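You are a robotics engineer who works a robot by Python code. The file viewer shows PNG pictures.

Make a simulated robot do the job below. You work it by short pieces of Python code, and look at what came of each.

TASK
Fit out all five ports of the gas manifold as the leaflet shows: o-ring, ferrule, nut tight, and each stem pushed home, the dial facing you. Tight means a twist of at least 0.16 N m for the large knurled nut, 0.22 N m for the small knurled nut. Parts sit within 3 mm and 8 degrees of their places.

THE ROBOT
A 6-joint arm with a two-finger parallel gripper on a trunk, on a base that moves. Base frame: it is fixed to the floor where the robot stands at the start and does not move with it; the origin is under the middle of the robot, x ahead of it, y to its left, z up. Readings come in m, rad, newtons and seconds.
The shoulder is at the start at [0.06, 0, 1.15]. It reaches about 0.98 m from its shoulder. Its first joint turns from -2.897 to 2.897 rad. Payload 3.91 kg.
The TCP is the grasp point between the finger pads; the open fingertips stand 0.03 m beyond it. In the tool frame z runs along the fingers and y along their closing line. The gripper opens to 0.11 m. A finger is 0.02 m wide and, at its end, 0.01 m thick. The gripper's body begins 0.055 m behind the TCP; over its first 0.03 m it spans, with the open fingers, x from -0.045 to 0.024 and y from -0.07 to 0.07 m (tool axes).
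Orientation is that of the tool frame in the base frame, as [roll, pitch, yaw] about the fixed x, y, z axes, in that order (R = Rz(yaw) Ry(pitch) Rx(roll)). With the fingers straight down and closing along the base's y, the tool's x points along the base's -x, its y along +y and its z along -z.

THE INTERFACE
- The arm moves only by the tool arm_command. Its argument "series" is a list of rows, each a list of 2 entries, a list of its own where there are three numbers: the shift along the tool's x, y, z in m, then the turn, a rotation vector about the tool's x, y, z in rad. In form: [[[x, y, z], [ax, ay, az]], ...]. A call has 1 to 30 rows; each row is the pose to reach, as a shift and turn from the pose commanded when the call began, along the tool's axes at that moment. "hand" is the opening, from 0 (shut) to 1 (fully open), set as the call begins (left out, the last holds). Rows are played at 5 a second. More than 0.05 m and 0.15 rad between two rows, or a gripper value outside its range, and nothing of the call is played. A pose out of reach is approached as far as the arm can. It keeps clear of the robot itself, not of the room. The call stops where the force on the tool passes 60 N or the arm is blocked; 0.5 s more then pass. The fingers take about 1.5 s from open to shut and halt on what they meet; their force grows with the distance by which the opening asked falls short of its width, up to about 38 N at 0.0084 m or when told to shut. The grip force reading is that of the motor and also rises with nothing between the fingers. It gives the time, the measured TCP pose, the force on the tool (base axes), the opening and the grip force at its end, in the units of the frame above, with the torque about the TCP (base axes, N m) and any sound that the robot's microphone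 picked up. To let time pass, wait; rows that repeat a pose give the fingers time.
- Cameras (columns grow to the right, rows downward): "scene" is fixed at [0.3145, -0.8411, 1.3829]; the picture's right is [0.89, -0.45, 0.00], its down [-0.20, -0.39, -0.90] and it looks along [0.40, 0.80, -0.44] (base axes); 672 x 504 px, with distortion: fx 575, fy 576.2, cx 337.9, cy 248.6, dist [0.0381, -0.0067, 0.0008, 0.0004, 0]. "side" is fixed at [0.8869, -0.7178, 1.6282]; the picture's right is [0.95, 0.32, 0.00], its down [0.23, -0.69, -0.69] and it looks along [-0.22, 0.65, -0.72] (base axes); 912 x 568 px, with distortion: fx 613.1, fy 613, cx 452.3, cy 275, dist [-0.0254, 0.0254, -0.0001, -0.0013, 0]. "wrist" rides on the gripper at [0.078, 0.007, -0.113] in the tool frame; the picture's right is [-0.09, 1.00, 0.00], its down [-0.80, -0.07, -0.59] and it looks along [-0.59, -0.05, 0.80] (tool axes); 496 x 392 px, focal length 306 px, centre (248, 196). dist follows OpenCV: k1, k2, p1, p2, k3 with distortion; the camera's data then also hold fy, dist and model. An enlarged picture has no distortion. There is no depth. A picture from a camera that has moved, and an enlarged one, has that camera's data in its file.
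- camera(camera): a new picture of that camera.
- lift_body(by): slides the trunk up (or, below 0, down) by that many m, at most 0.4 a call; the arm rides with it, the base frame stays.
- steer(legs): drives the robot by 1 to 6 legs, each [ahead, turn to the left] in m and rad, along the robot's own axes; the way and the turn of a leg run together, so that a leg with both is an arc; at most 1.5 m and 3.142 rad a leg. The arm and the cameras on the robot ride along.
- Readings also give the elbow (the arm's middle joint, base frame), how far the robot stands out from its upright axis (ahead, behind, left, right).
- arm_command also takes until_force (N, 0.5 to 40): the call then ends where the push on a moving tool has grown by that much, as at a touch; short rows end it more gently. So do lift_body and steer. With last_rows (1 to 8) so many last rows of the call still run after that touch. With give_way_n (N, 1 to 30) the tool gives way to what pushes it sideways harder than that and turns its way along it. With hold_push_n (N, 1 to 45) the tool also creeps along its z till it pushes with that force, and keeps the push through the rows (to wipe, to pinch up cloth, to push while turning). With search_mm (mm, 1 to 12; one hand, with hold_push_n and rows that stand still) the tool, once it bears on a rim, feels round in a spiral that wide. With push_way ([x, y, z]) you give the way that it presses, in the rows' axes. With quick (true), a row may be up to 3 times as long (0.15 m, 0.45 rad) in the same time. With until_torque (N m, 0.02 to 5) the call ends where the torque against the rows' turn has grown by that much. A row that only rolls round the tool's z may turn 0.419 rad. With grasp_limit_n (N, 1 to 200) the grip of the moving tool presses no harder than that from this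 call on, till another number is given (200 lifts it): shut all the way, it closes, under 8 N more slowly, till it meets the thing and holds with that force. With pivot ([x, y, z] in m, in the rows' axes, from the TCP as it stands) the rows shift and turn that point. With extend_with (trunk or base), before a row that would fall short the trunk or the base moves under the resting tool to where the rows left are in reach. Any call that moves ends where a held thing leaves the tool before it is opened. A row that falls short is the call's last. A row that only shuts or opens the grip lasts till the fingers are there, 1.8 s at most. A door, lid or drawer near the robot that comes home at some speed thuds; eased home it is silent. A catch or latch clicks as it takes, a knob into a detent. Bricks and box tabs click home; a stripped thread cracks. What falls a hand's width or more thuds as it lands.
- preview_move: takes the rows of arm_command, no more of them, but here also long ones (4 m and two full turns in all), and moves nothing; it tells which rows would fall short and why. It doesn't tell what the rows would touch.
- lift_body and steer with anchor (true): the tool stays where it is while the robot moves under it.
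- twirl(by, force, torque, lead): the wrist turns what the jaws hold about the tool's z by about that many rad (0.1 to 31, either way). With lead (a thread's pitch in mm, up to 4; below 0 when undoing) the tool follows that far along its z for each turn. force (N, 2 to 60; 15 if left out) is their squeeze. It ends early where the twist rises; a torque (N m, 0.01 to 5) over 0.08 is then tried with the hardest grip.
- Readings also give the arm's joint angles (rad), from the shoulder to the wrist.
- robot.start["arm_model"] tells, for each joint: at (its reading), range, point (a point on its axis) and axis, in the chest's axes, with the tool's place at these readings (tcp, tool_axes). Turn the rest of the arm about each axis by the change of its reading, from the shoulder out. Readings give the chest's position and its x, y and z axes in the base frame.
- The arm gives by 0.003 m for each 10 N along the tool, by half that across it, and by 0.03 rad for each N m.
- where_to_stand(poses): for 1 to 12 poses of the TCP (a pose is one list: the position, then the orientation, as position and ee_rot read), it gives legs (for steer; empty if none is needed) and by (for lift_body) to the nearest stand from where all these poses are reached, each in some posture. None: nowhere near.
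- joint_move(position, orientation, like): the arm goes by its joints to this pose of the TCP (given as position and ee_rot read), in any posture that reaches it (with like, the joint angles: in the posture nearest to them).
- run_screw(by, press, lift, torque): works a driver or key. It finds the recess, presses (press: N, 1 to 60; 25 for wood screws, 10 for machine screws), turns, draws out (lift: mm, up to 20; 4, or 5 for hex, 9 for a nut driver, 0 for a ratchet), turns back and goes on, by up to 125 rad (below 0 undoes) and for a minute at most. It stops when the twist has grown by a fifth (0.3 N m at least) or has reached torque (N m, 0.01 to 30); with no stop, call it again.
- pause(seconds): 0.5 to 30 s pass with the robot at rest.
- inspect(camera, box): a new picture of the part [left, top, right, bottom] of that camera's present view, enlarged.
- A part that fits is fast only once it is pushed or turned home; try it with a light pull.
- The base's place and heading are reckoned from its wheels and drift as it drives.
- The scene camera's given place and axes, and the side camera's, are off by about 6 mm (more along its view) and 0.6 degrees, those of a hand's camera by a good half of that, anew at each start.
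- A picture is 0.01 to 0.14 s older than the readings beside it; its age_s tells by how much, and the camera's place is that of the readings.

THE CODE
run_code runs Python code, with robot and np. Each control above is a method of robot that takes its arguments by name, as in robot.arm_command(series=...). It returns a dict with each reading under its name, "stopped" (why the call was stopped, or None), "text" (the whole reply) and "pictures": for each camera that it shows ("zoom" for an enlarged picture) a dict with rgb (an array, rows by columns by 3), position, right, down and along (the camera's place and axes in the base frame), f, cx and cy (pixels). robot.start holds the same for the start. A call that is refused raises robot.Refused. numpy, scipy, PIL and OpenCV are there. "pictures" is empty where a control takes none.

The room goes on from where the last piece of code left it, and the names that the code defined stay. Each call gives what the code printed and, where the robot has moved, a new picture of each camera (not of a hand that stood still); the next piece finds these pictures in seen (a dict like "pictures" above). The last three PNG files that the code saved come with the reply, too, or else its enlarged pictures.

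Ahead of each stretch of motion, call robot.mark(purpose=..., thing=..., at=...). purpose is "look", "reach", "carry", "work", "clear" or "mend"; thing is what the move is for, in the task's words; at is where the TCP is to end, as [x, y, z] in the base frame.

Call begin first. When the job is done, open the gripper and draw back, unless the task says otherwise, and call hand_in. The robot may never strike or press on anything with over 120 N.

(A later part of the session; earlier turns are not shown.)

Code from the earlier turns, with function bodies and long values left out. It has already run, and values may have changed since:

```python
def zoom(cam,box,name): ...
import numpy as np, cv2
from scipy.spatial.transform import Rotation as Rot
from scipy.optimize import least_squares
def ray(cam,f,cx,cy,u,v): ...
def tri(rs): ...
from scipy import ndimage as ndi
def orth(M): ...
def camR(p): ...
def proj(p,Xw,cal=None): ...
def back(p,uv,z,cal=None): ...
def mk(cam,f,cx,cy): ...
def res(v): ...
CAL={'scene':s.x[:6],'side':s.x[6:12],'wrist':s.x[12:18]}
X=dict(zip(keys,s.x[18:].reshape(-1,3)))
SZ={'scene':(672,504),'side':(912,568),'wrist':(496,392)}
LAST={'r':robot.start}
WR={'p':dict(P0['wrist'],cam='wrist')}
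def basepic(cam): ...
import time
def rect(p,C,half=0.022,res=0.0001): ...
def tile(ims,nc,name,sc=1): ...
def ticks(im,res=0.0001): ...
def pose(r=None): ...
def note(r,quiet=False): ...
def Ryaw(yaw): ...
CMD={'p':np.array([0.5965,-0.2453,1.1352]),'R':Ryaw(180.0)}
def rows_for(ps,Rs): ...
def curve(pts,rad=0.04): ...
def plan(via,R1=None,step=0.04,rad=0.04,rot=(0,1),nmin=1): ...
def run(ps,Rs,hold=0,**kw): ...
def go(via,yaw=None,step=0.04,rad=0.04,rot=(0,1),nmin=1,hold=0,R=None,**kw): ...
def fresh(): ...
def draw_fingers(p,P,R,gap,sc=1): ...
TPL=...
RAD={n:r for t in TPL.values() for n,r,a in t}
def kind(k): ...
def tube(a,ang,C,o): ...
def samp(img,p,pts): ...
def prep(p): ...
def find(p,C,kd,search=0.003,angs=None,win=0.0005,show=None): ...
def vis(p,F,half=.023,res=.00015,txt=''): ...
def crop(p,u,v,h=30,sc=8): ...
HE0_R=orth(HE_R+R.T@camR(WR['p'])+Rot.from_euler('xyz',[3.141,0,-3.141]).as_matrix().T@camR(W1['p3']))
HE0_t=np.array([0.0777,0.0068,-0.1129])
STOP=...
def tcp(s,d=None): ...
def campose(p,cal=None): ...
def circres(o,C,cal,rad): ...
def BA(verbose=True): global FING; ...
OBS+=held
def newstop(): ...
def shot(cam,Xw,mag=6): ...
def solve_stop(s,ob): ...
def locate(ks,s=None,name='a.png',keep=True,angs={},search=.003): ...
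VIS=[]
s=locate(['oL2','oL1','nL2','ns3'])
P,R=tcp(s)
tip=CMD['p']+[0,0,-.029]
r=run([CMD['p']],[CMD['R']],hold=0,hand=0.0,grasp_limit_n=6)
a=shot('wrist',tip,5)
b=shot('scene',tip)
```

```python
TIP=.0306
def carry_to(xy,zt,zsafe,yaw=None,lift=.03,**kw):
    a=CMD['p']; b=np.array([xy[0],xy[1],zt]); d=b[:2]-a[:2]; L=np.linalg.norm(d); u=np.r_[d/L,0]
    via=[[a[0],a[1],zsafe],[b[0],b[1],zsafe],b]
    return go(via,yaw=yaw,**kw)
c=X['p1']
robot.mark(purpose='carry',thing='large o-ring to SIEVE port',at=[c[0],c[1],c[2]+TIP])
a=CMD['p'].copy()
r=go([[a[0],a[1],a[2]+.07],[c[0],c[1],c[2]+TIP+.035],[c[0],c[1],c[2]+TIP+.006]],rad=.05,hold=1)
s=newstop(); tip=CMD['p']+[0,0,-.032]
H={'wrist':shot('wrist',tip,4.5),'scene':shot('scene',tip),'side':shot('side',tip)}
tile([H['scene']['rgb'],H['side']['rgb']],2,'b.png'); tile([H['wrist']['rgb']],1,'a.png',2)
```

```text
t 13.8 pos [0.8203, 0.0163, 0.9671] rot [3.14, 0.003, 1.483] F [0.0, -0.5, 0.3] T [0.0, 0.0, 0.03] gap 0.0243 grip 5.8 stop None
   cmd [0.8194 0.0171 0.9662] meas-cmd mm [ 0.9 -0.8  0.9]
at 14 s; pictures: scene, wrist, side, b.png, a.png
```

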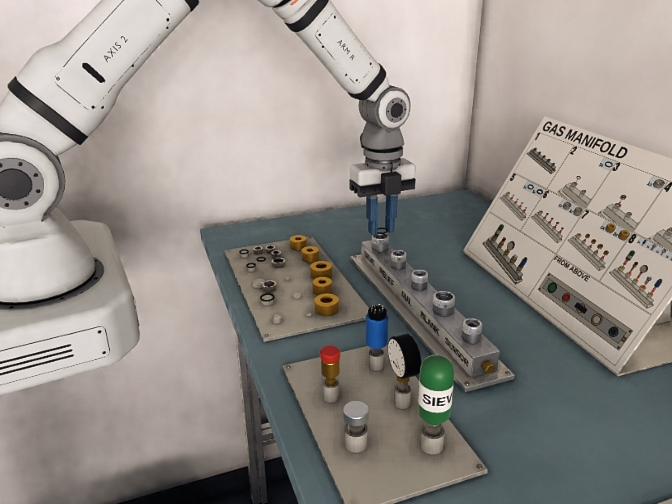

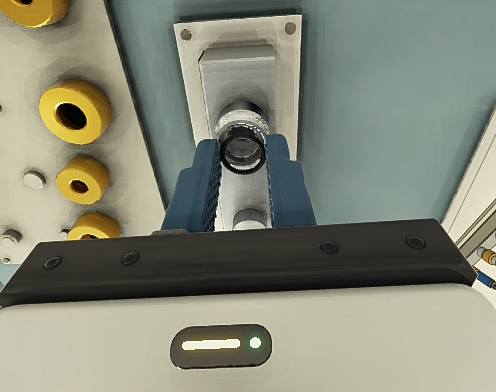

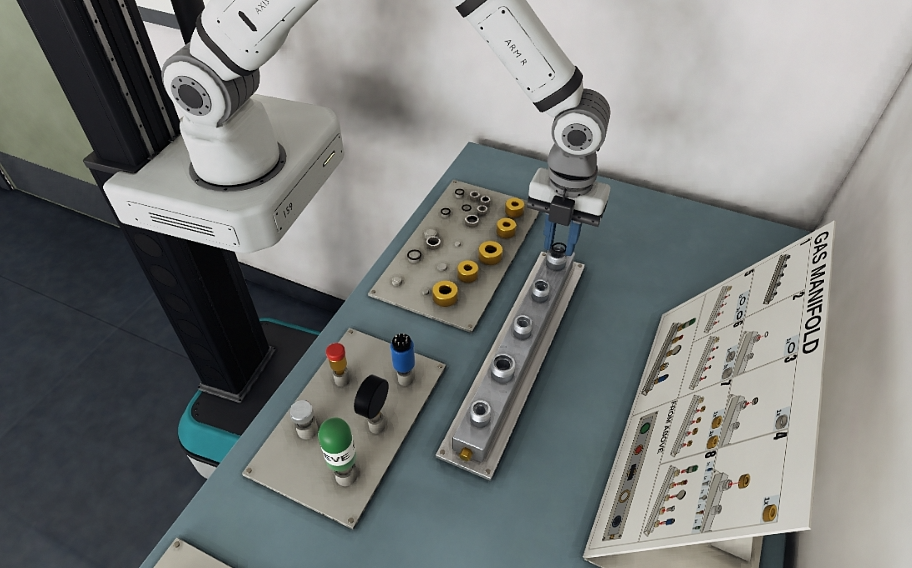

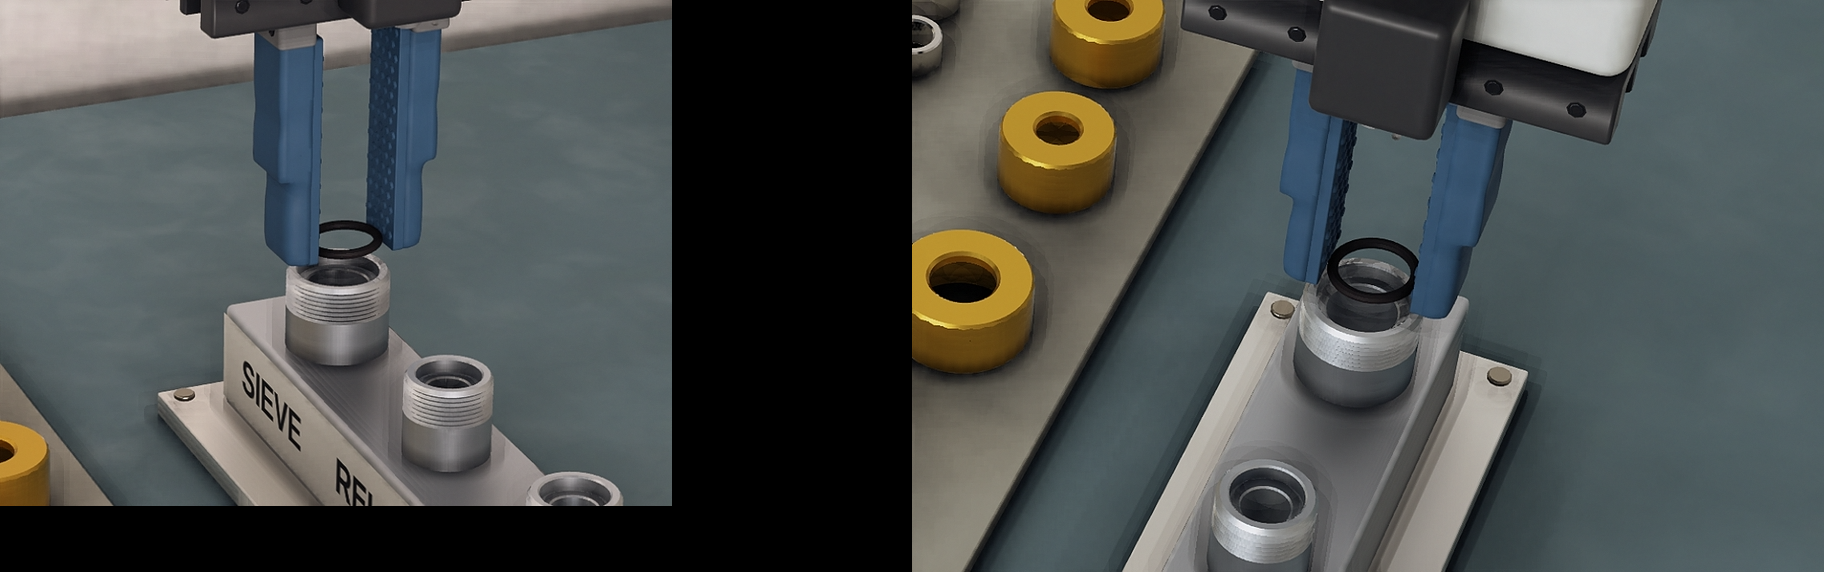

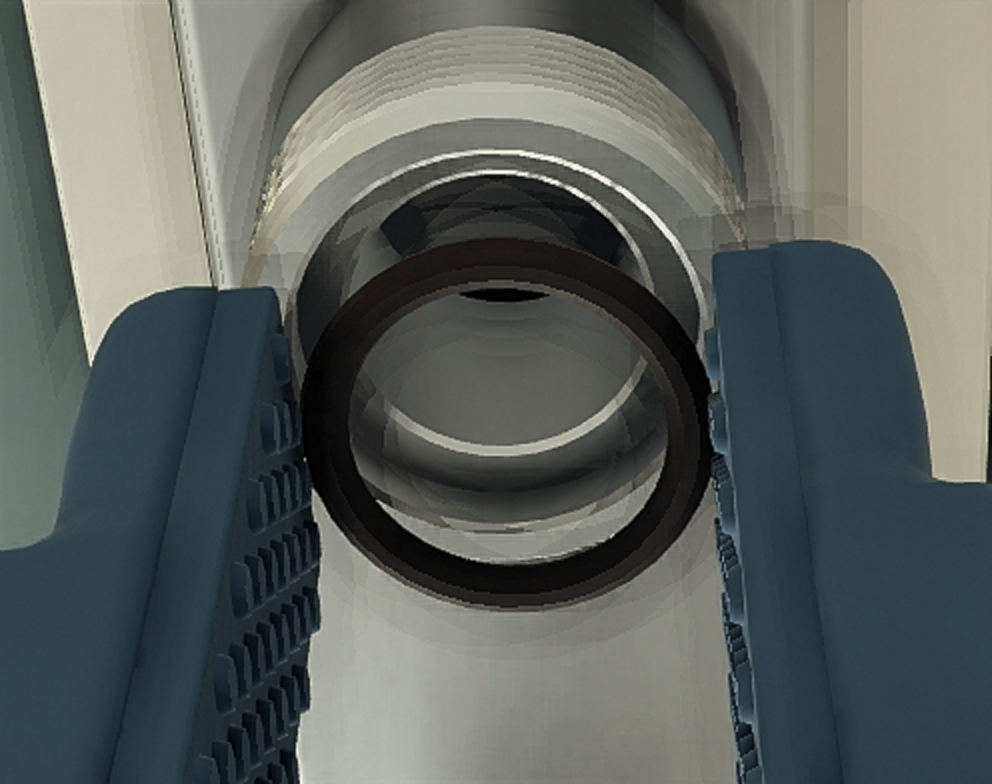

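```python
def cray(p,uv):
    o,R=campose(p); d=R@np.array([(uv[0]-p['cx'])/p['f'],(uv[1]-p['cy'])/p['f'],1]); return o,d/np.linalg.norm(d)
def held(H,kd,C,search=.003,angs={},name='b.png',cams=('wrist','scene','side'),half=.02):
    C=np.array(C,float)
    for it in range(3):
        Fs={c:find(H[c],C,kd,search if it==0 else .001,angs.get(c),win=.0005 if it<2 else .00035) for c in cams}
        ob=[dict(p=H[c],F=Fs[c]) for c in cams if Fs[c] is not None]
        r=least_squares(lambda v:np.concatenate([circres(o,v,CAL,RAD) for o in ob]),C,x_scale=.001,loss='soft_l1'); C=r.x
    print('held',C,'cost %.1f'%r.cost,{c:np.round((back(H[c],Fs[c]['cuv'],C[2])[0]-C)[:2]*1e3,2) for c in cams if Fs[c] is not None})
    if name: tile([vis(H[c],Fs[c],half,.00012,f"{c} n{Fs[c]['n']} s{Fs[c]['sc']:.3f}") for c in cams if Fs[c] is not None],3,name)
    return C
s=locate(['nL1','ns3','p1'],s=s,angs={'p1':np.r_[np.arange(20,152,2.),np.arange(235,300,3.)]})
C=held(H,'oL',tcp(s)[0]+[0,0,-.029])
P,R=tcp(s); print('in tool',R.T@(C-P)*1e3,'ring-port',(C-X['p1'])*1e3)
```

```text
stop 6 true [0.8203 0.0167 0.9675] cost 3.1 true-cmd [ 0.89 -0.4   1.26] true-read [-0.   0.4  0.4] true-pic [ 0.2 -0.5  1.8] rot-cmd mrad [-2.4  1.1  0.5]
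held [0.8203 0.0169 0.9399] cost 7.2 {'wrist': array([-0.03,  0.02]), 'scene': array([-0.05, -0.41]), 'side': array([0.55, 0.39])}
in tool [ 0.2595  0.0411 27.5507] ring-port [ 0.9256 -0.2095 10.3137]
at 14 s; pictures: a.png, b.png
```

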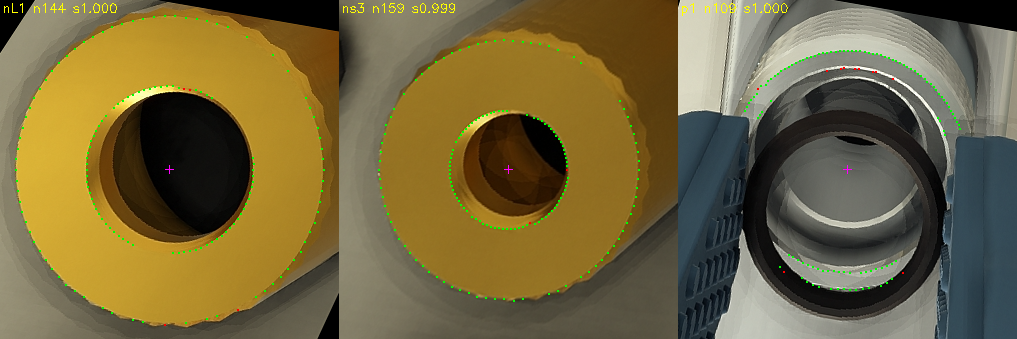

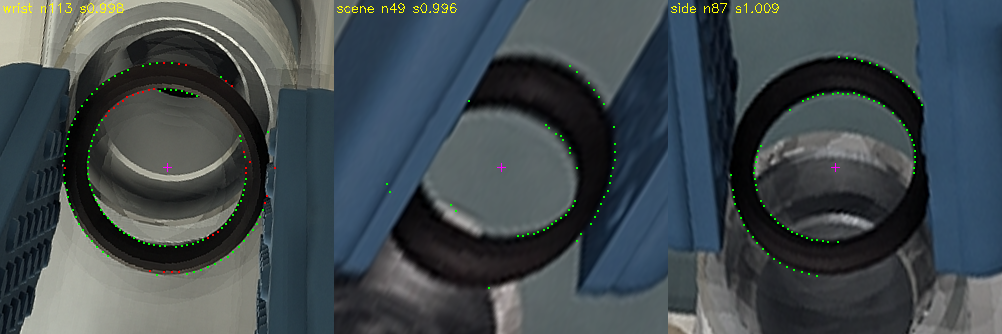

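```python
def ringpts(v,r,ang):
    Rt=Rot.from_rotvec([v[3],v[4],0]).as_matrix()
    return v[:3]+(np.c_[np.cos(ang),np.sin(ang),0*ang]*r)@Rt.T
def outline(p,v,nm,a,ang):
    o,Rc=campose(p); A=ringpts(v,RAD[nm],ang); uv=proj(p,A); t=proj(p,ringpts(v,RAD[nm],ang+.01))-proj(p,ringpts(v,RAD[nm],ang-.01))
    n=np.c_[t[:,1],-t[:,0]]; n/=np.linalg.norm(n,axis=1)[:,None]
    n*=np.sign(np.sum(n*(uv-proj(p,v[:3])),axis=1))[:,None]
    dep=(A-o)@Rc[:,2]
    return uv+n*(a*p['f']/dep)[:,None],n,p['f']/dep
def bluemask(p):
    if 'bm' not in p:
        im=cv2.GaussianBlur(p['rgb'].astype('f4'),(0,0),1); m=(im[...,2]>im[...,0]*1.42+3)&(im[...,2]>im[...,1]*1.12)&(im[...,2]>28)
        p['bm']=cv2.dilate(cv2.morphologyEx(m.astype('u1'),cv2.MORPH_OPEN,np.ones((3,3),'u1')),np.ones((7,7),'u1'))
    return p['bm']
def fit3(H,kd,C,cams=('wrist','scene','side'),wins=(.0012,.0008,.0005,.0004),name='b.png',tilt=.1,zprior=None,angs={},quiet=False):
    v=np.r_[C,0,0] if len(C)==3 else np.array(C,float); v0=v.copy()
    for win in wins:
        E=[]
        for c in cams:
            p=H[c]; g=prep(p); bm=bluemask(p); ang=np.radians(angs.get(c,np.arange(0,360,4.)))
            for nm,_,a in TPL[kd]:
                uv,n,sc=outline(p,v,nm,a,ang); w=max(win*sc.mean(),1.6); d=np.linspace(-w,w,41)
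                q=uv[:,None,:]+n[:,None,:]*d[None,:,None]-.5
                I=np.stack([ndi.map_coordinates(g[...,k],[q[...,1],q[...,0]],order=1,cval=np.nan) for k in range(3)],-1)
                dI=np.gradient(I,d,axis=1)
                G=dI.sum(-1)*np.sign(a)/1.7 if a else np.linalg.norm(dI,axis=-1)
                G=ndi.gaussian_filter1d(G,max(.5,.4/(d[1]-d[0])),axis=1)
                B=ndi.map_coordinates(bm,[q[...,1],q[...,0]],order=0)
                J=[];U=[];W=[]
                for j in range(len(ang)):
                    if np.isnan(G[j]).any(): continue
                    i=G[j].argmax()
                    if 1<i<39 and G[j,i]>.012 and not B[j,i]: J.append(j);U.append(q[j,i]+.5);W.append(min(1,G[j,i]/.04))
                if J: E.append((c,nm,a,ang[J],np.array(U),np.array(W)))
        def f(x):
            r=[x[3:]/tilt*5,(x[:3]-v0[:3])/.003*5]
            if zprior is not None: r.append([(x[2]-zprior[0])/zprior[1]*5])
            for c,nm,a,an,U,W in E:
                uv,n,sc=outline(H[c],x,nm,a,an); r.append(np.sum((U-uv)*n,axis=1)*W/(1.0 if c=='wrist' else .45))
            return np.concatenate(r)
        s=least_squares(f,v,x_scale=[.001]*3+[.05]*2,loss='cauchy' if win<.0009 else 'soft_l1'); v=s.x
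    ims=[];inl={}
    for c in cams:
        p=H[c]; uv0=proj(p,v[:3])[0]; sc=p['f']/np.linalg.norm(campose(p)[0]-v[:3]); h=(max(RAD[t[0]] for t in TPL[kd])+.008)*sc; k=420/(2*h)
        M=np.array([[k,0,210-k*(uv0[0]-.5)],[0,k,210-k*(uv0[1]-.5)]]); im=cv2.warpAffine(p['rgb'],M,(420,420),flags=cv2.INTER_CUBIC)
        im=np.clip(255*(im/255.)**.75,0,255).astype('u1'); inl[c]=0
        for cc,nm,a,an,U,W in E:
            if cc!=c: continue
            uv,n,_=outline(p,v,nm,a,an); ok=abs(np.sum((U-uv)*n,axis=1))<(1.8 if c=='wrist' else .8); inl[c]+=int(ok.sum())
            for u,o_ in zip(U,ok):
                x,y=np.round(M@[u[0]-.5,u[1]-.5,1]).astype(int)
                if 0<x<419 and 0<y<419: im[y-1:y+1,x-1:x+1]=(0,255,0) if o_ else (255,0,0)
        ims.append(im)
    if name: tile(ims,3,name)
    if not quiet: print('fit3',kd,v[:3],'tilt deg',np.round(np.degrees(v[3:]),1),inl)
    VIS[:]=ims
    return v
v=fit3(H,'oL',C); print('in tool',R.T@(v[:3]-P)*1e3,'ring-port',(v[:3]-X['p1'])*1e3)
```

```text
fit3 oL [0.8204 0.0171 0.9399] tilt deg [-2.4 -0.4] {'wrist': 124, 'scene': 47, 'side': 85}
in tool [ 0.4655  0.1376 27.5846] ring-port [ 1.0396 -0.0128 10.2791]
at 14 s; pictures: b.png
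```

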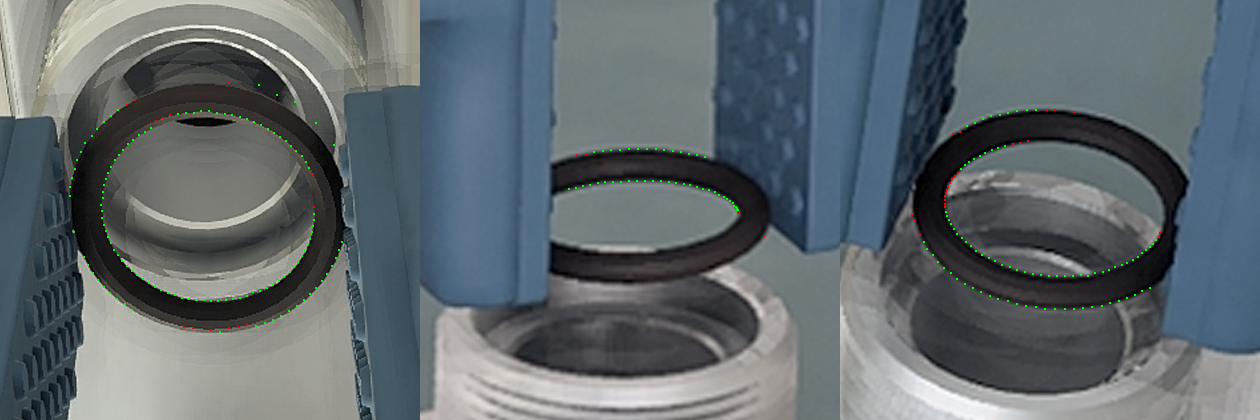

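```python
def score(H,kd,v,cams,blur):
    S=0; ang=np.radians(np.arange(0,360,6.))
    for c in cams:
        p=H[c]; g=prep(p)
        for nm,_,a in TPL[kd]:
            uv,n,sc=outline(p,v,nm,a,ang); d=max(blur*sc.mean(),1.0)
            I=[np.stack([ndi.map_coordinates(g[...,k],[(uv+n*e*d)[:,1]-.5,(uv+n*e*d)[:,0]-.5],order=1,mode='nearest') for k in range(3)],-1) for e in(-1,1)]
            D=I[1]-I[0]; G=D.mean(-1)*np.sign(a) if a else np.linalg.norm(D,axis=-1)/1.7
            S+=np.clip(G,-.05,.15).sum()
    return S
from scipy.optimize import minimize
def coarse(H,kd,C,cams=('wrist','scene','side'),tilts=((0,0),(.12,0),(-.12,0),(0,.12),(0,-.12))):
    best=None; sc=np.array([.001]*3+[.08]*2)
    for t in tilts:
        v=np.r_[C[:3],t]
        for blur in(.001,.0004):
            r=minimize(lambda x:-score(H,kd,v+x*sc,cams,blur),np.zeros(5),method='Nelder-Mead',options=dict(initial_simplex=np.r_[[np.zeros(5)],np.eye(5)*blur*900],xatol=.03,fatol=.05,maxfev=200)); v=v+r.x*sc
        if best is None or r.fun<best[0]: best=(r.fun,v)
    return best[1]
t=time.time(); v=coarse(H,'oL',C); print(v,time.time()-t)
v=fit3(H,'oL',v,wins=(.0006,.0004,.0004),tilt=.3); print('in tool',R.T@(v[:3]-P)*1e3,'ring-port',(v[:3]-X['p1'])*1e3)
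```

```text
[ 0.8204  0.0172  0.9397 -0.0131 -0.0416] 1.8048417568206787
fit3 oL [0.8204 0.0171 0.9399] tilt deg [-2.4 -0.4] {'wrist': 124, 'scene': 47, 'side': 86}
in tool [ 0.4682  0.1345 27.5849] ring-port [ 1.0367 -0.0098 10.2789]
at 14 s; pictures: b.png
```

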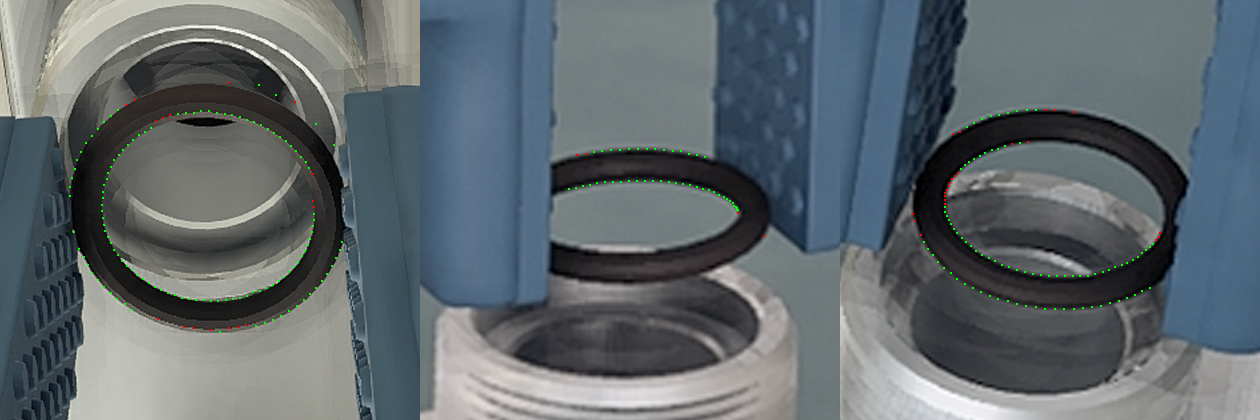

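```python
def overlay(p,kd,v,S=520):
    uv0=proj(p,v[:3])[0]; sc=p['f']/np.linalg.norm(campose(p)[0]-v[:3]); h=(max(RAD[t[0]] for t in TPL[kd])+.006)*sc; k=S/(2*h)
    M=np.array([[k,0,S/2-k*(uv0[0]-.5)],[0,k,S/2-k*(uv0[1]-.5)]]); im=cv2.warpAffine(p['rgb'],M,(S,S),flags=cv2.INTER_CUBIC)
    im=np.clip(255*(im/255.)**.7,0,255).astype('u1')
    for nm,_,a in TPL[kd]:
        uv,n,_=outline(p,v,nm,a,np.radians(np.arange(0,360,5.)))
        for u in uv:
            x,y=np.round(M@[u[0]-.5,u[1]-.5,1]).astype(int)
            if 0<x<S-1 and 0<y<S-1: im[y-1:y+1,x-1:x+1]=(255,255,0)
    return im
ims=[overlay(H[c],'oL',v) for c in H]
for c in H:
    vv=coarse(H,'oL',v,cams=(c,)); print(c,vv[:3],np.degrees(vv[3:]),(back(H[c],proj(H[c],vv[:3]),v[2])[0]-v[:3])*1e3); ims.append(overlay(H[c],'oL',vv))
tile(ims,3,'a.png')
```

```text
wrist [0.82   0.0166 0.9399] [ 2.0747 -2.3279] [-0.4427 -0.4166  0.    ]
scene [0.8225 0.0194 0.938 ] [-1.1582 -2.6763] [-0.0951 -1.2398  0.    ]
side [0.82   0.0231 0.9343] [-0.7739 -2.8874] [0.1087 0.0907 0.    ]
at 14 s; pictures: a.png
```

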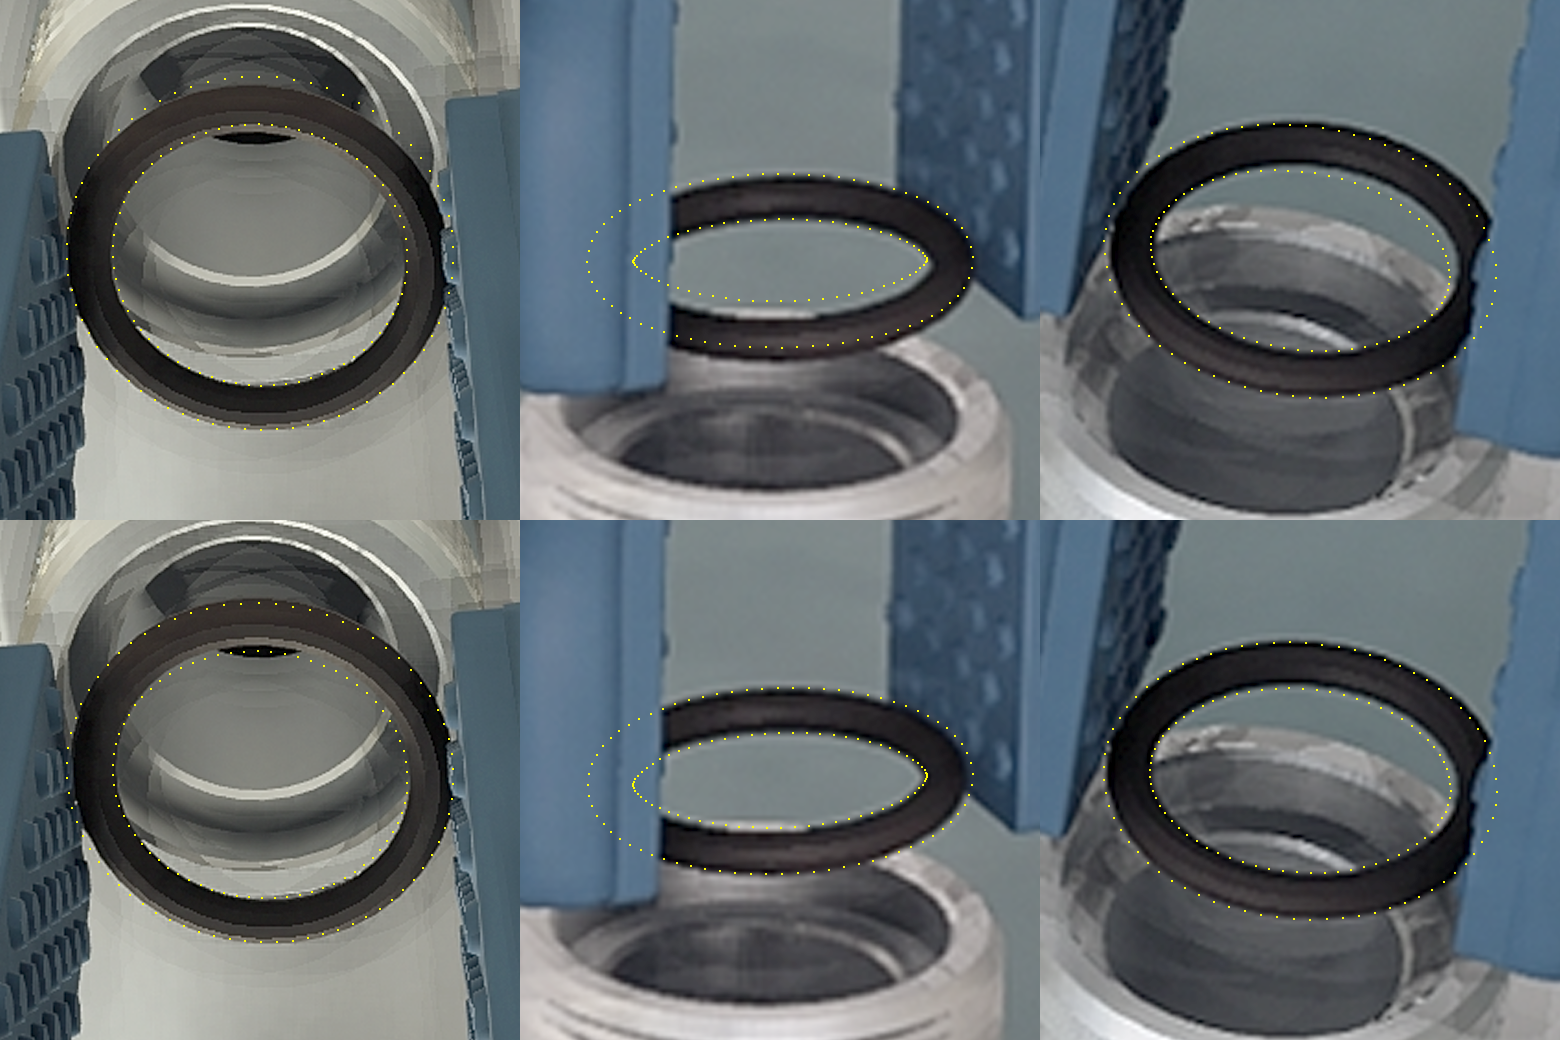

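```python
H2={'wrist':shot('wrist',tip,4.5),'scene':shot('scene',tip),'side':shot('side',tip)}
for HH in (H,H2):
  for c in ('scene','side'):
    F=find(HH[c],X['p2'],'ps',.001); print(c,HH[c]['age_s'],(F['C']-X['p2'])*1e3,F['n'])
for c in H: print(c,np.abs(H[c]['rgb'].astype(int)-H2[c]['rgb']).mean(),H[c]['cx'],H2[c]['cx'],H2[c]['age_s'])
for o in OBS:
    if o['k'] in('p1','p2','p3','oL2','oL1','os3','nL1'): print(o['k'],o['p']['cam'],o['stop'],np.round((back(o['p'],o['F']['cuv'],X[o['k']][2])[0]-X[o['k']])*1e3,2))
```

```text
scene 0.071 [-0.1473 -0.2164  0.    ] 115
side 0.115 [ 0.019  -0.0043  0.    ] 142
scene 0.071 [-0.1499 -0.2139  0.    ] 114
side 0.115 [ 0.021  -0.0051  0.    ] 141
wrist 9.543489069014703 277.0 277.0 0.042
scene 0.85969751866491 83.5 83.5 0.071
side 0.7988175019425019 -177.6 -177.6 0.115
os3 scene None [0.   0.06 0.  ]
os3 side None [-0.   -0.05  0.  ]
oL1 scene None [-0.01 -0.03  0.  ]
oL1 side None [-0.03  0.04  0.  ]
oL2 scene None [-0.09  0.03  0.  ]
oL2 side None [0.06 0.   0.  ]
nL1 scene None [0.06 0.02 0.  ]
nL1 side None [ 0.   -0.02  0.  ]
p1 scene None [ 0.02 -0.02  0.  ]
p1 side None [0.02 0.05 0.  ]
p2 scene None [0.08 0.02 0.  ]
p2 side None [ 0.   -0.01  0.  ]
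p3 scene None [ 0.   -0.01  0.  ]
p3 side None [ 0.01 -0.02  0.  ]
p3 wrist 1 [0.01 0.05 0.  ]
nL1 wrist 1 [-0.04 -0.02  0.  ]
oL2 wrist 1 [0. 0. 0.]
oL1 wrist 1 [ 0.01 -0.    0.  ]
oL2 wrist 2 [0.01 0.02 0.  ]
oL1 wrist 2 [ 0.   -0.01  0.  ]
oL2 wrist 3 [-0.   -0.01  0.  ]
oL1 wrist 3 [-0.   -0.01  0.  ]
nL1 wrist 6 [0.   0.04 0.  ]
p1 wrist 6 [-0.04 -0.06  0.  ]
at 14 s; pictures: 146_zoom.png, 147_zoom.png, 148_zoom.png
```

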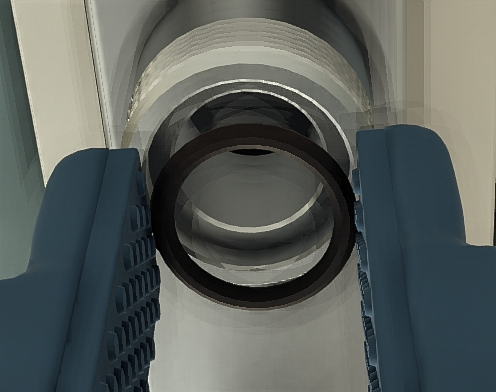

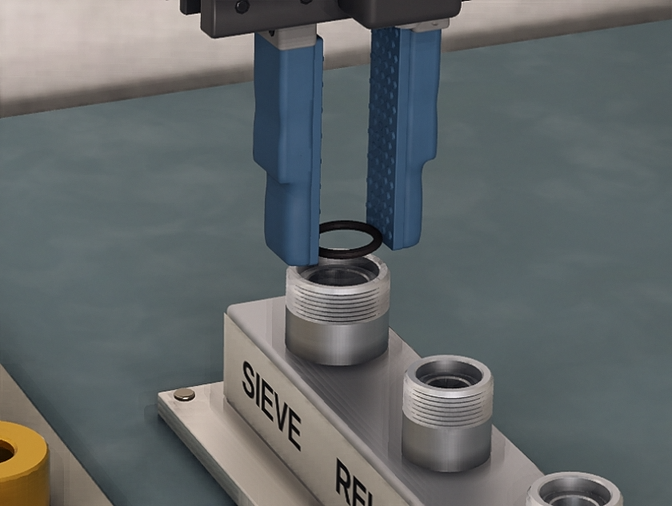

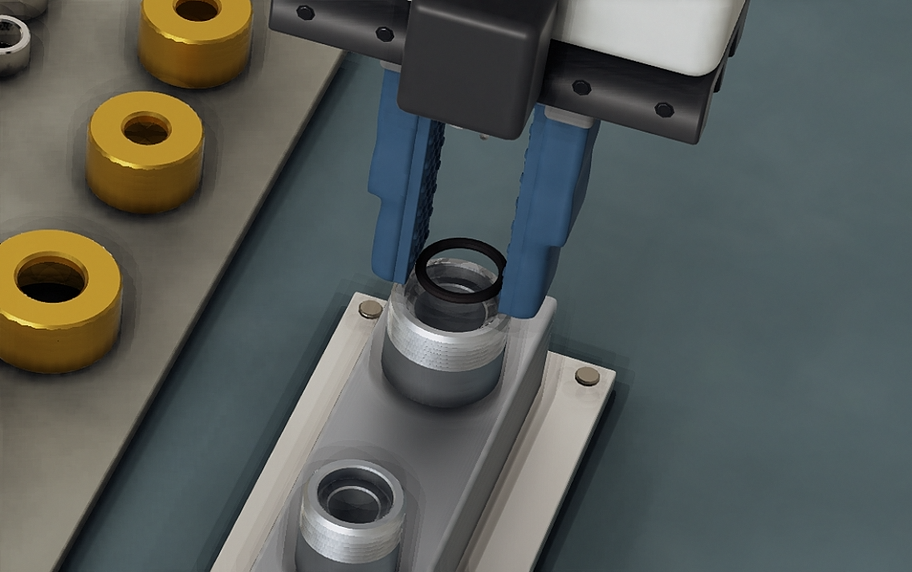

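```python
OBS=[o for o in OBS if o['stop']!=6]
s=locate(['nL1','ns3','p1'],angs={'p1':np.r_[np.arange(20,152,2.),np.arange(235,300,3.)]})
H={'wrist':shot('wrist',tip,4.5),'scene':shot('scene',tip),'side':shot('side',tip)}
P,R=tcp(s)
v=coarse(H,'oL',v); v=fit3(H,'oL',v,wins=(.0008,.0005,.0004),tilt=.3); print('in tool',R.T@(v[:3]-P)*1e3,'ring-port',(v[:3]-X['p1'])*1e3)
tile([overlay(H[c],'oL',v) for c in H],3,'c.png')
```

```text
stop 7 true [0.8203 0.0167 0.9675] cost 3.1 true-cmd [ 0.89 -0.4   1.26] true-read [-0.   0.4  0.4] true-pic [ 0.2 -0.5  1.8] rot-cmd mrad [-2.4  1.1  0.5]
fit3 oL [0.8204 0.0171 0.9399] tilt deg [-2.5 -0.4] {'wrist': 122, 'scene': 48, 'side': 87}
in tool [ 0.4603  0.1424 27.5834] ring-port [ 1.0421 -0.0171 10.2777]
at 14 s; pictures: a.png, b.png, c.png
```

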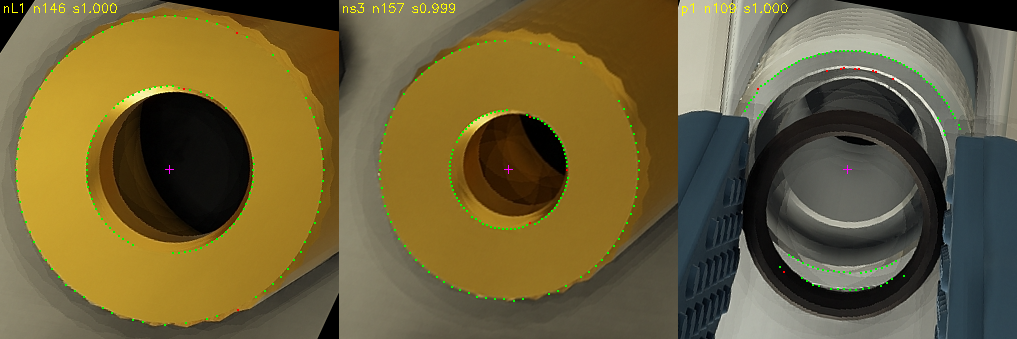

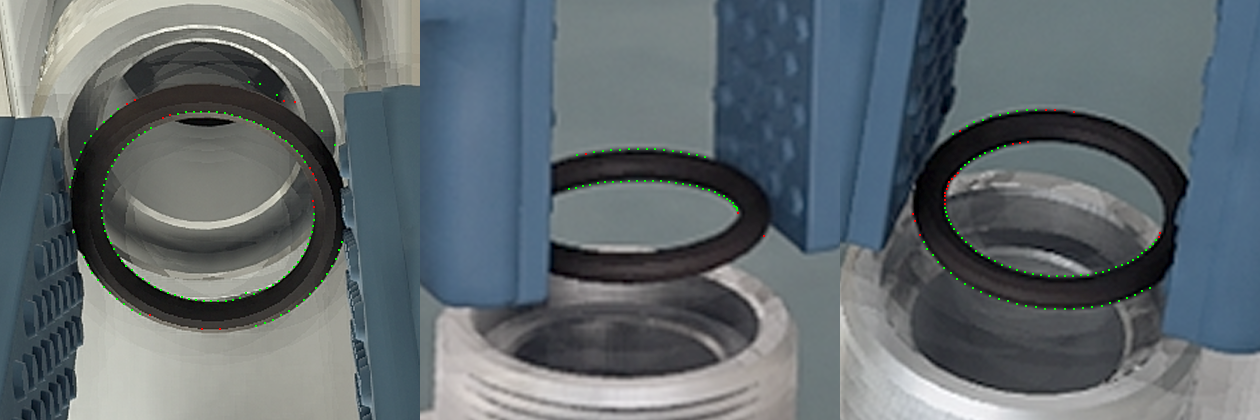

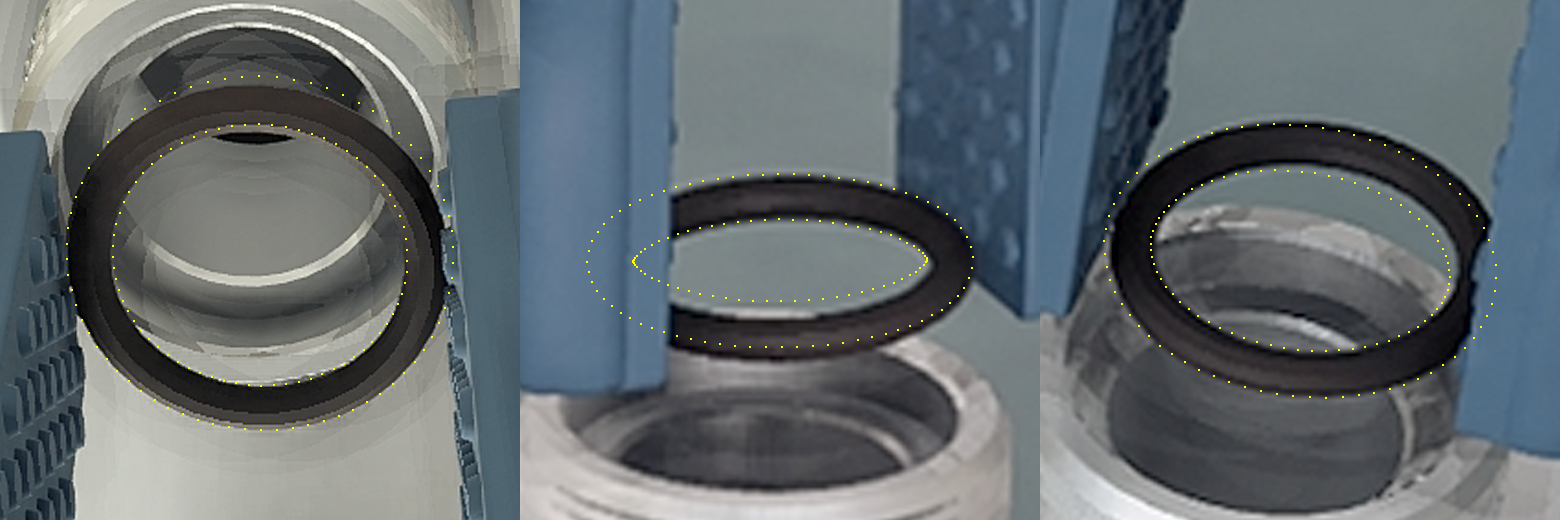

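```python
for k in('oL','os'): TPL[k]=[(TPL[k][0][0],TPL[k][0][1],.0014),(TPL[k][0][0],TPL[k][0][1],-.0014)]
note(robot.pause(seconds=0.5))
OBS=[o for o in OBS if o['stop']!=7]
s=locate(['nL1','ns3','p1'],angs={'p1':np.r_[np.arange(20,152,2.),np.arange(235,300,3.)]},name=None)
H={'wrist':shot('wrist',tip,4.5),'scene':shot('scene',tip),'side':shot('side',tip)}
P,R=tcp(s)
v=coarse(H,'oL',v); v=fit3(H,'oL',v,wins=(.0008,.0005,.0004),tilt=.3); print('in tool',R.T@(v[:3]-P)*1e3,'ring-port',(v[:3]-X['p1'])*1e3)
tile([overlay(H[c],'oL',v) for c in H],3,'c.png')
```

```text
t 14.3 pos [0.8201, 0.0158, 0.9667] rot [3.14, 0.001, 1.483] F [0.7, 0.1, -0.1] T [0.03, -0.02, 0.0] gap 0.0243 grip 6.5 stop None
stop 8 true [0.8201 0.0163 0.9669] cost 1.9 true-cmd [ 0.78 -0.8   0.73] true-read [0.  0.5 0.2] true-pic [-0.7  0.1 -0.4] rot-cmd mrad [-1.8  0.6  0.6]
fit3 oL [0.82   0.0163 0.939 ] tilt deg [-0.7 -3. ] {'wrist': 134, 'scene': 103, 'side': 146}
in tool [ 0.0677 -0.1274 27.9175] ring-port [ 0.6454 -0.772   9.4136]
at 14 s; pictures: scene, wrist, side, b.png, c.png
```

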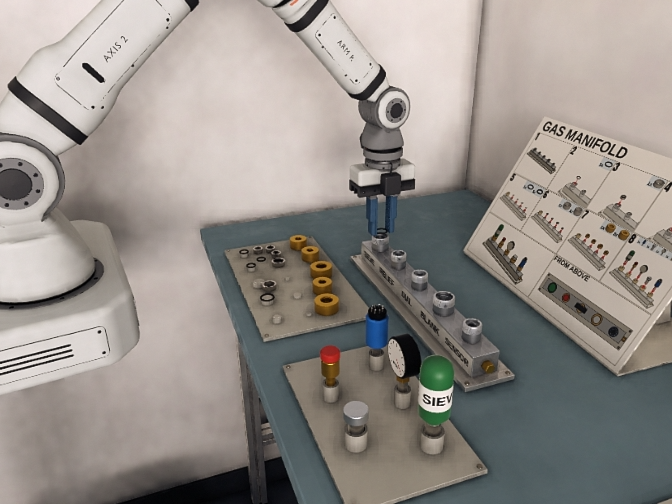

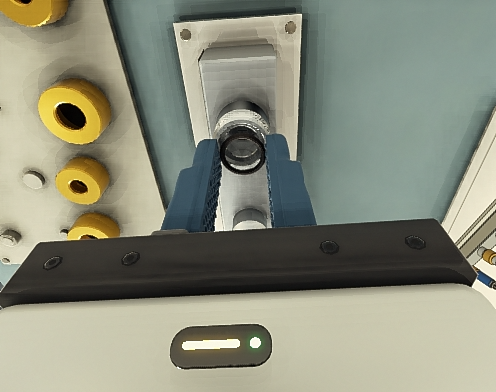

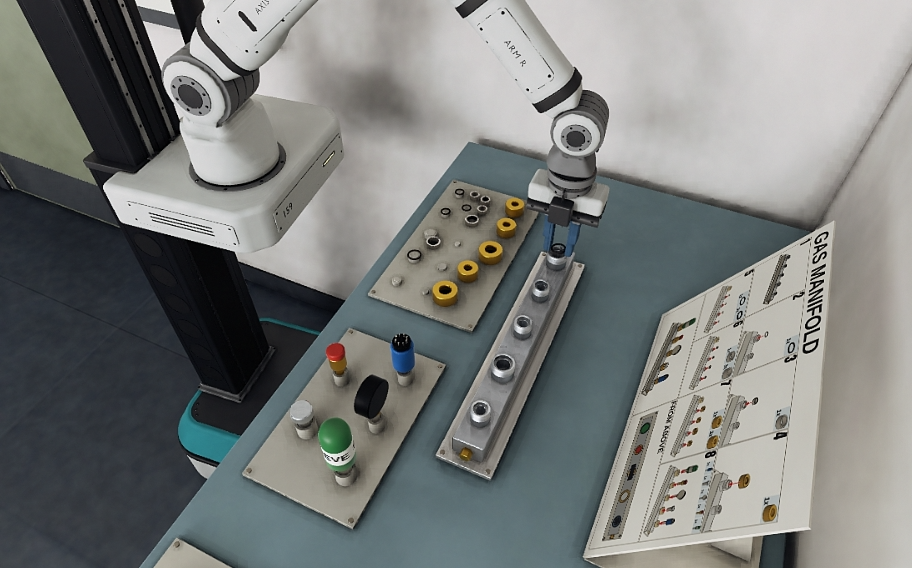

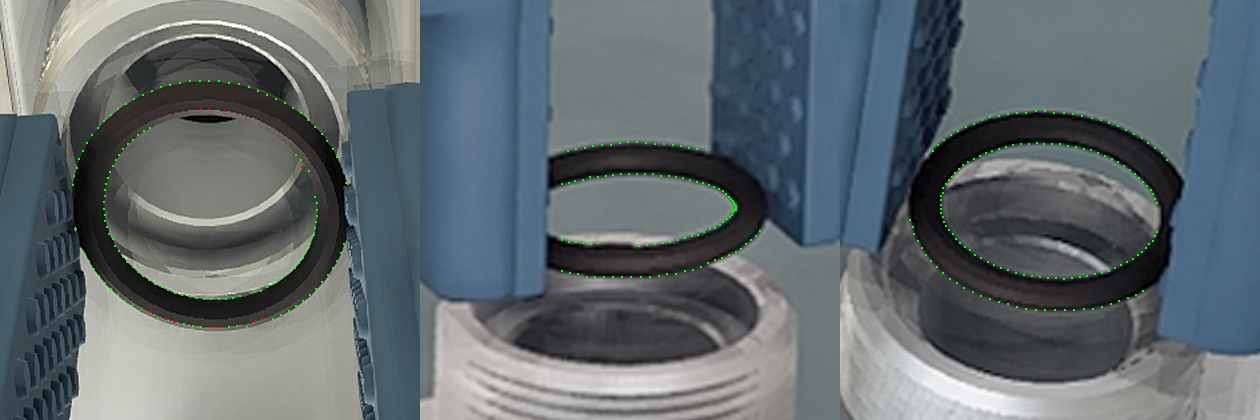

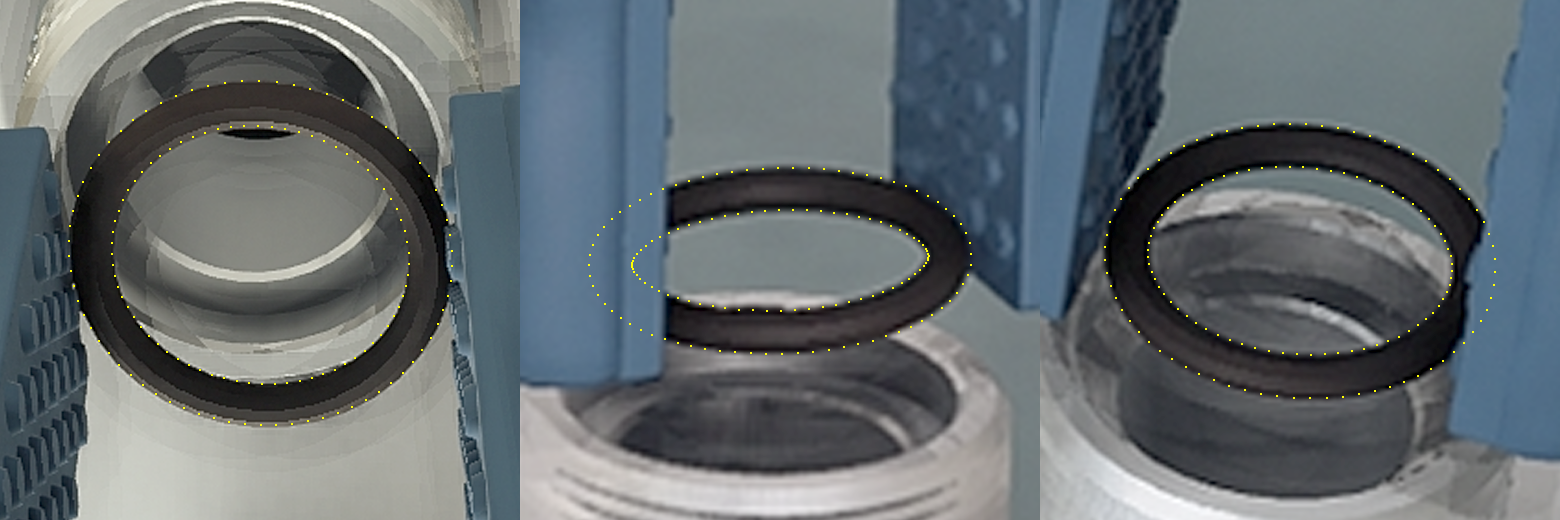

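```python
CMD['p']=P.copy(); d=X['p1']-v[:3]
tgt=np.r_[P[:2]+d[:2],X['p1'][2]+TIP+.0003]
robot.mark(purpose='carry',thing='large o-ring into SIEVE port',at=tgt.tolist())
r=go([tgt+[0,0,.003],tgt],step=.003,hold=3)
tip=CMD['p']+[0,0,-.029]
s=locate(['nL1','ns3','p1'],angs={'p1':np.r_[np.arange(30,142,2.)]},name=None,search=.001)
def look(tip,mag=4.5): return {'wrist':shot('wrist',tip,mag),'scene':shot('scene',tip),'side':shot('side',tip)}
H=look(tip); P,R=tcp(s)
v=fit3(H,'oL',np.r_[P+R@[0,0,.0279],v[3:]],wins=(.0008,.0005,.0004),tilt=.3); print('in tool',R.T@(v[:3]-P)*1e3,'ring-port',(v[:3]-X['p1'])*1e3)
```

```text
t 15.6 pos [0.8199, 0.0168, 0.9593] rot [3.14, 0.003, 1.483] F [0.3, 0.4, 0.3] T [0.02, 0.01, 0.02] gap 0.0243 grip 6.8 stop None
   cmd [0.8195 0.017  0.9605] meas-cmd mm [ 0.4 -0.2 -1.2]
stop 9 true [0.8198 0.0168 0.9603] cost 1.7 true-cmd [ 0.28 -0.22 -0.18] true-read [-0.1  0.   1. ] true-pic [-0.  -0.6  0.2] rot-cmd mrad [-2.5  0.   0.8]
fit3 oL [0.8196 0.0167 0.932 ] tilt deg [-0.9 -2.9] {'wrist': 127, 'scene': 101, 'side': 144}
in tool [-0.1191 -0.1218 28.2958] ring-port [ 0.2837 -0.4213  2.4197]
at 16 s; pictures: scene, wrist, side, b.png
```

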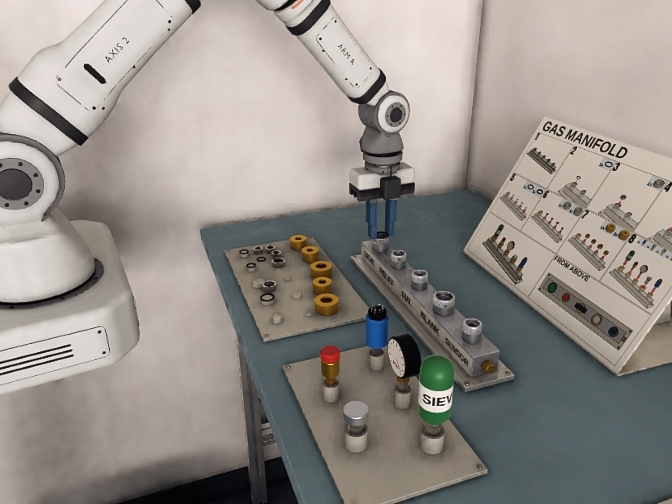

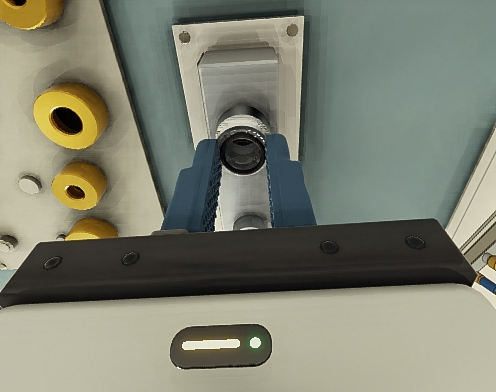

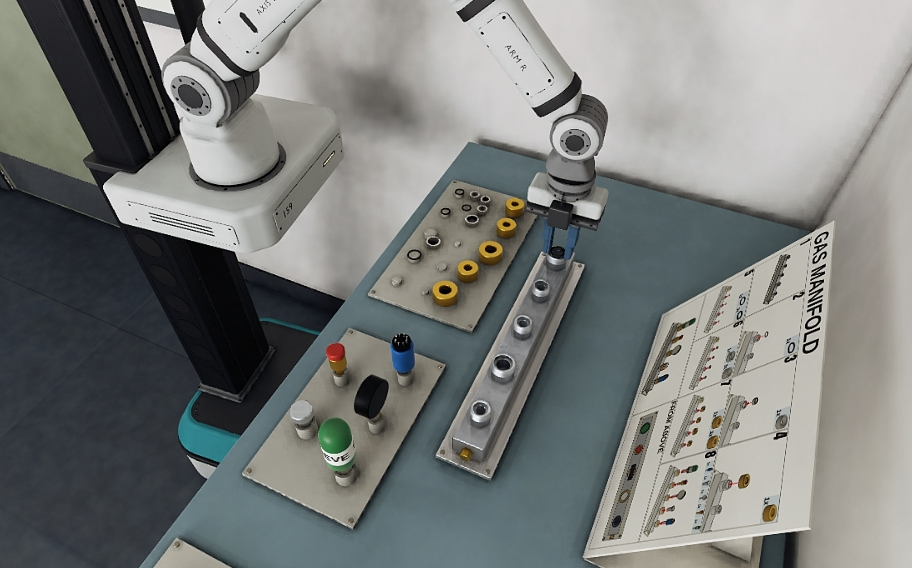

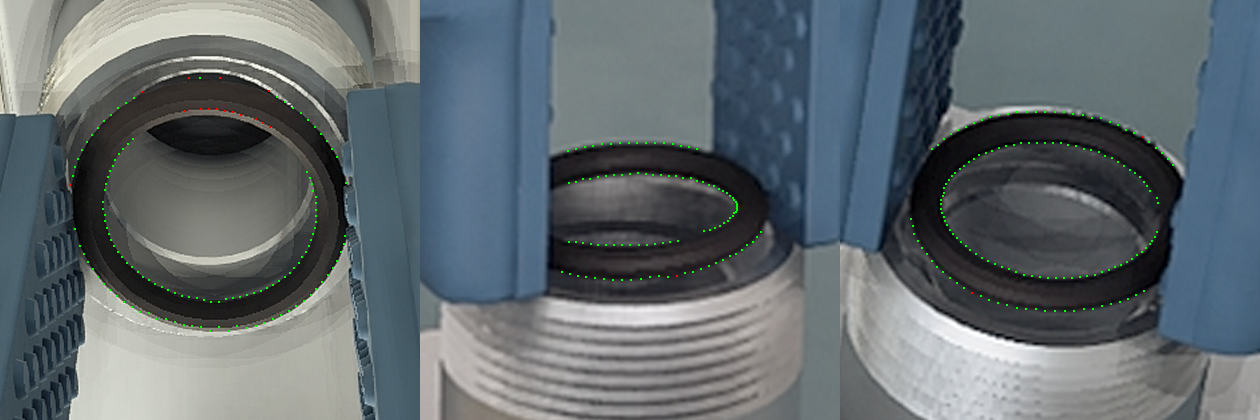

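```python
CMD['p']=P.copy(); d=X['p1']-v[:3]
r=run([P+[d[0],d[1],0]],[CMD['R']],hold=1)
robot.mark(purpose='clear',thing='large o-ring',at=CMD['p'].tolist())
r=run([CMD['p']],[CMD['R']],hold=1,hand=.033/.11)
s=newstop(); H=look(X['p1']-[0,0,.003])
def show(H,C,half=.022,name='a.png',S=520):
    ims=[]
    for c,p in H.items():
        uv0=proj(p,C)[0]; sc=p['f']/np.linalg.norm(campose(p)[0]-C); k=S/(2*half*sc)
        M=np.array([[k,0,S/2-k*(uv0[0]-.5)],[0,k,S/2-k*(uv0[1]-.5)]]); im=cv2.warpAffine(p['rgb'],M,(S,S),flags=cv2.INTER_CUBIC)
        ims.append(np.clip(255*(im/255.)**.7,0,255).astype('u1'))
    if name: tile(ims,len(ims),name)
    return ims
_=show(H,X['p1'])
```

```text
t 16.1 pos [0.8199, 0.0168, 0.9593] rot [3.14, 0.003, 1.483] F [0.5, -0.8, 1.5] T [0.0, -0.01, -0.02] gap 0.0243 grip 5.9 stop None
   cmd [0.8195 0.0172 0.9603] meas-cmd mm [ 0.4 -0.4 -1. ]
t 16.9 pos [0.8183, 0.0189, 0.9603] rot [3.14, 0.003, 1.483] F [-0.4, -0.3, 0.1] T [0.02, -0.01, 0.01] gap 0.0334 grip 0.2 stop None
   cmd [0.8195 0.0172 0.9603] meas-cmd mm [-1.2  1.7 -0. ]
at 17 s; pictures: scene, wrist, side, a.png
```

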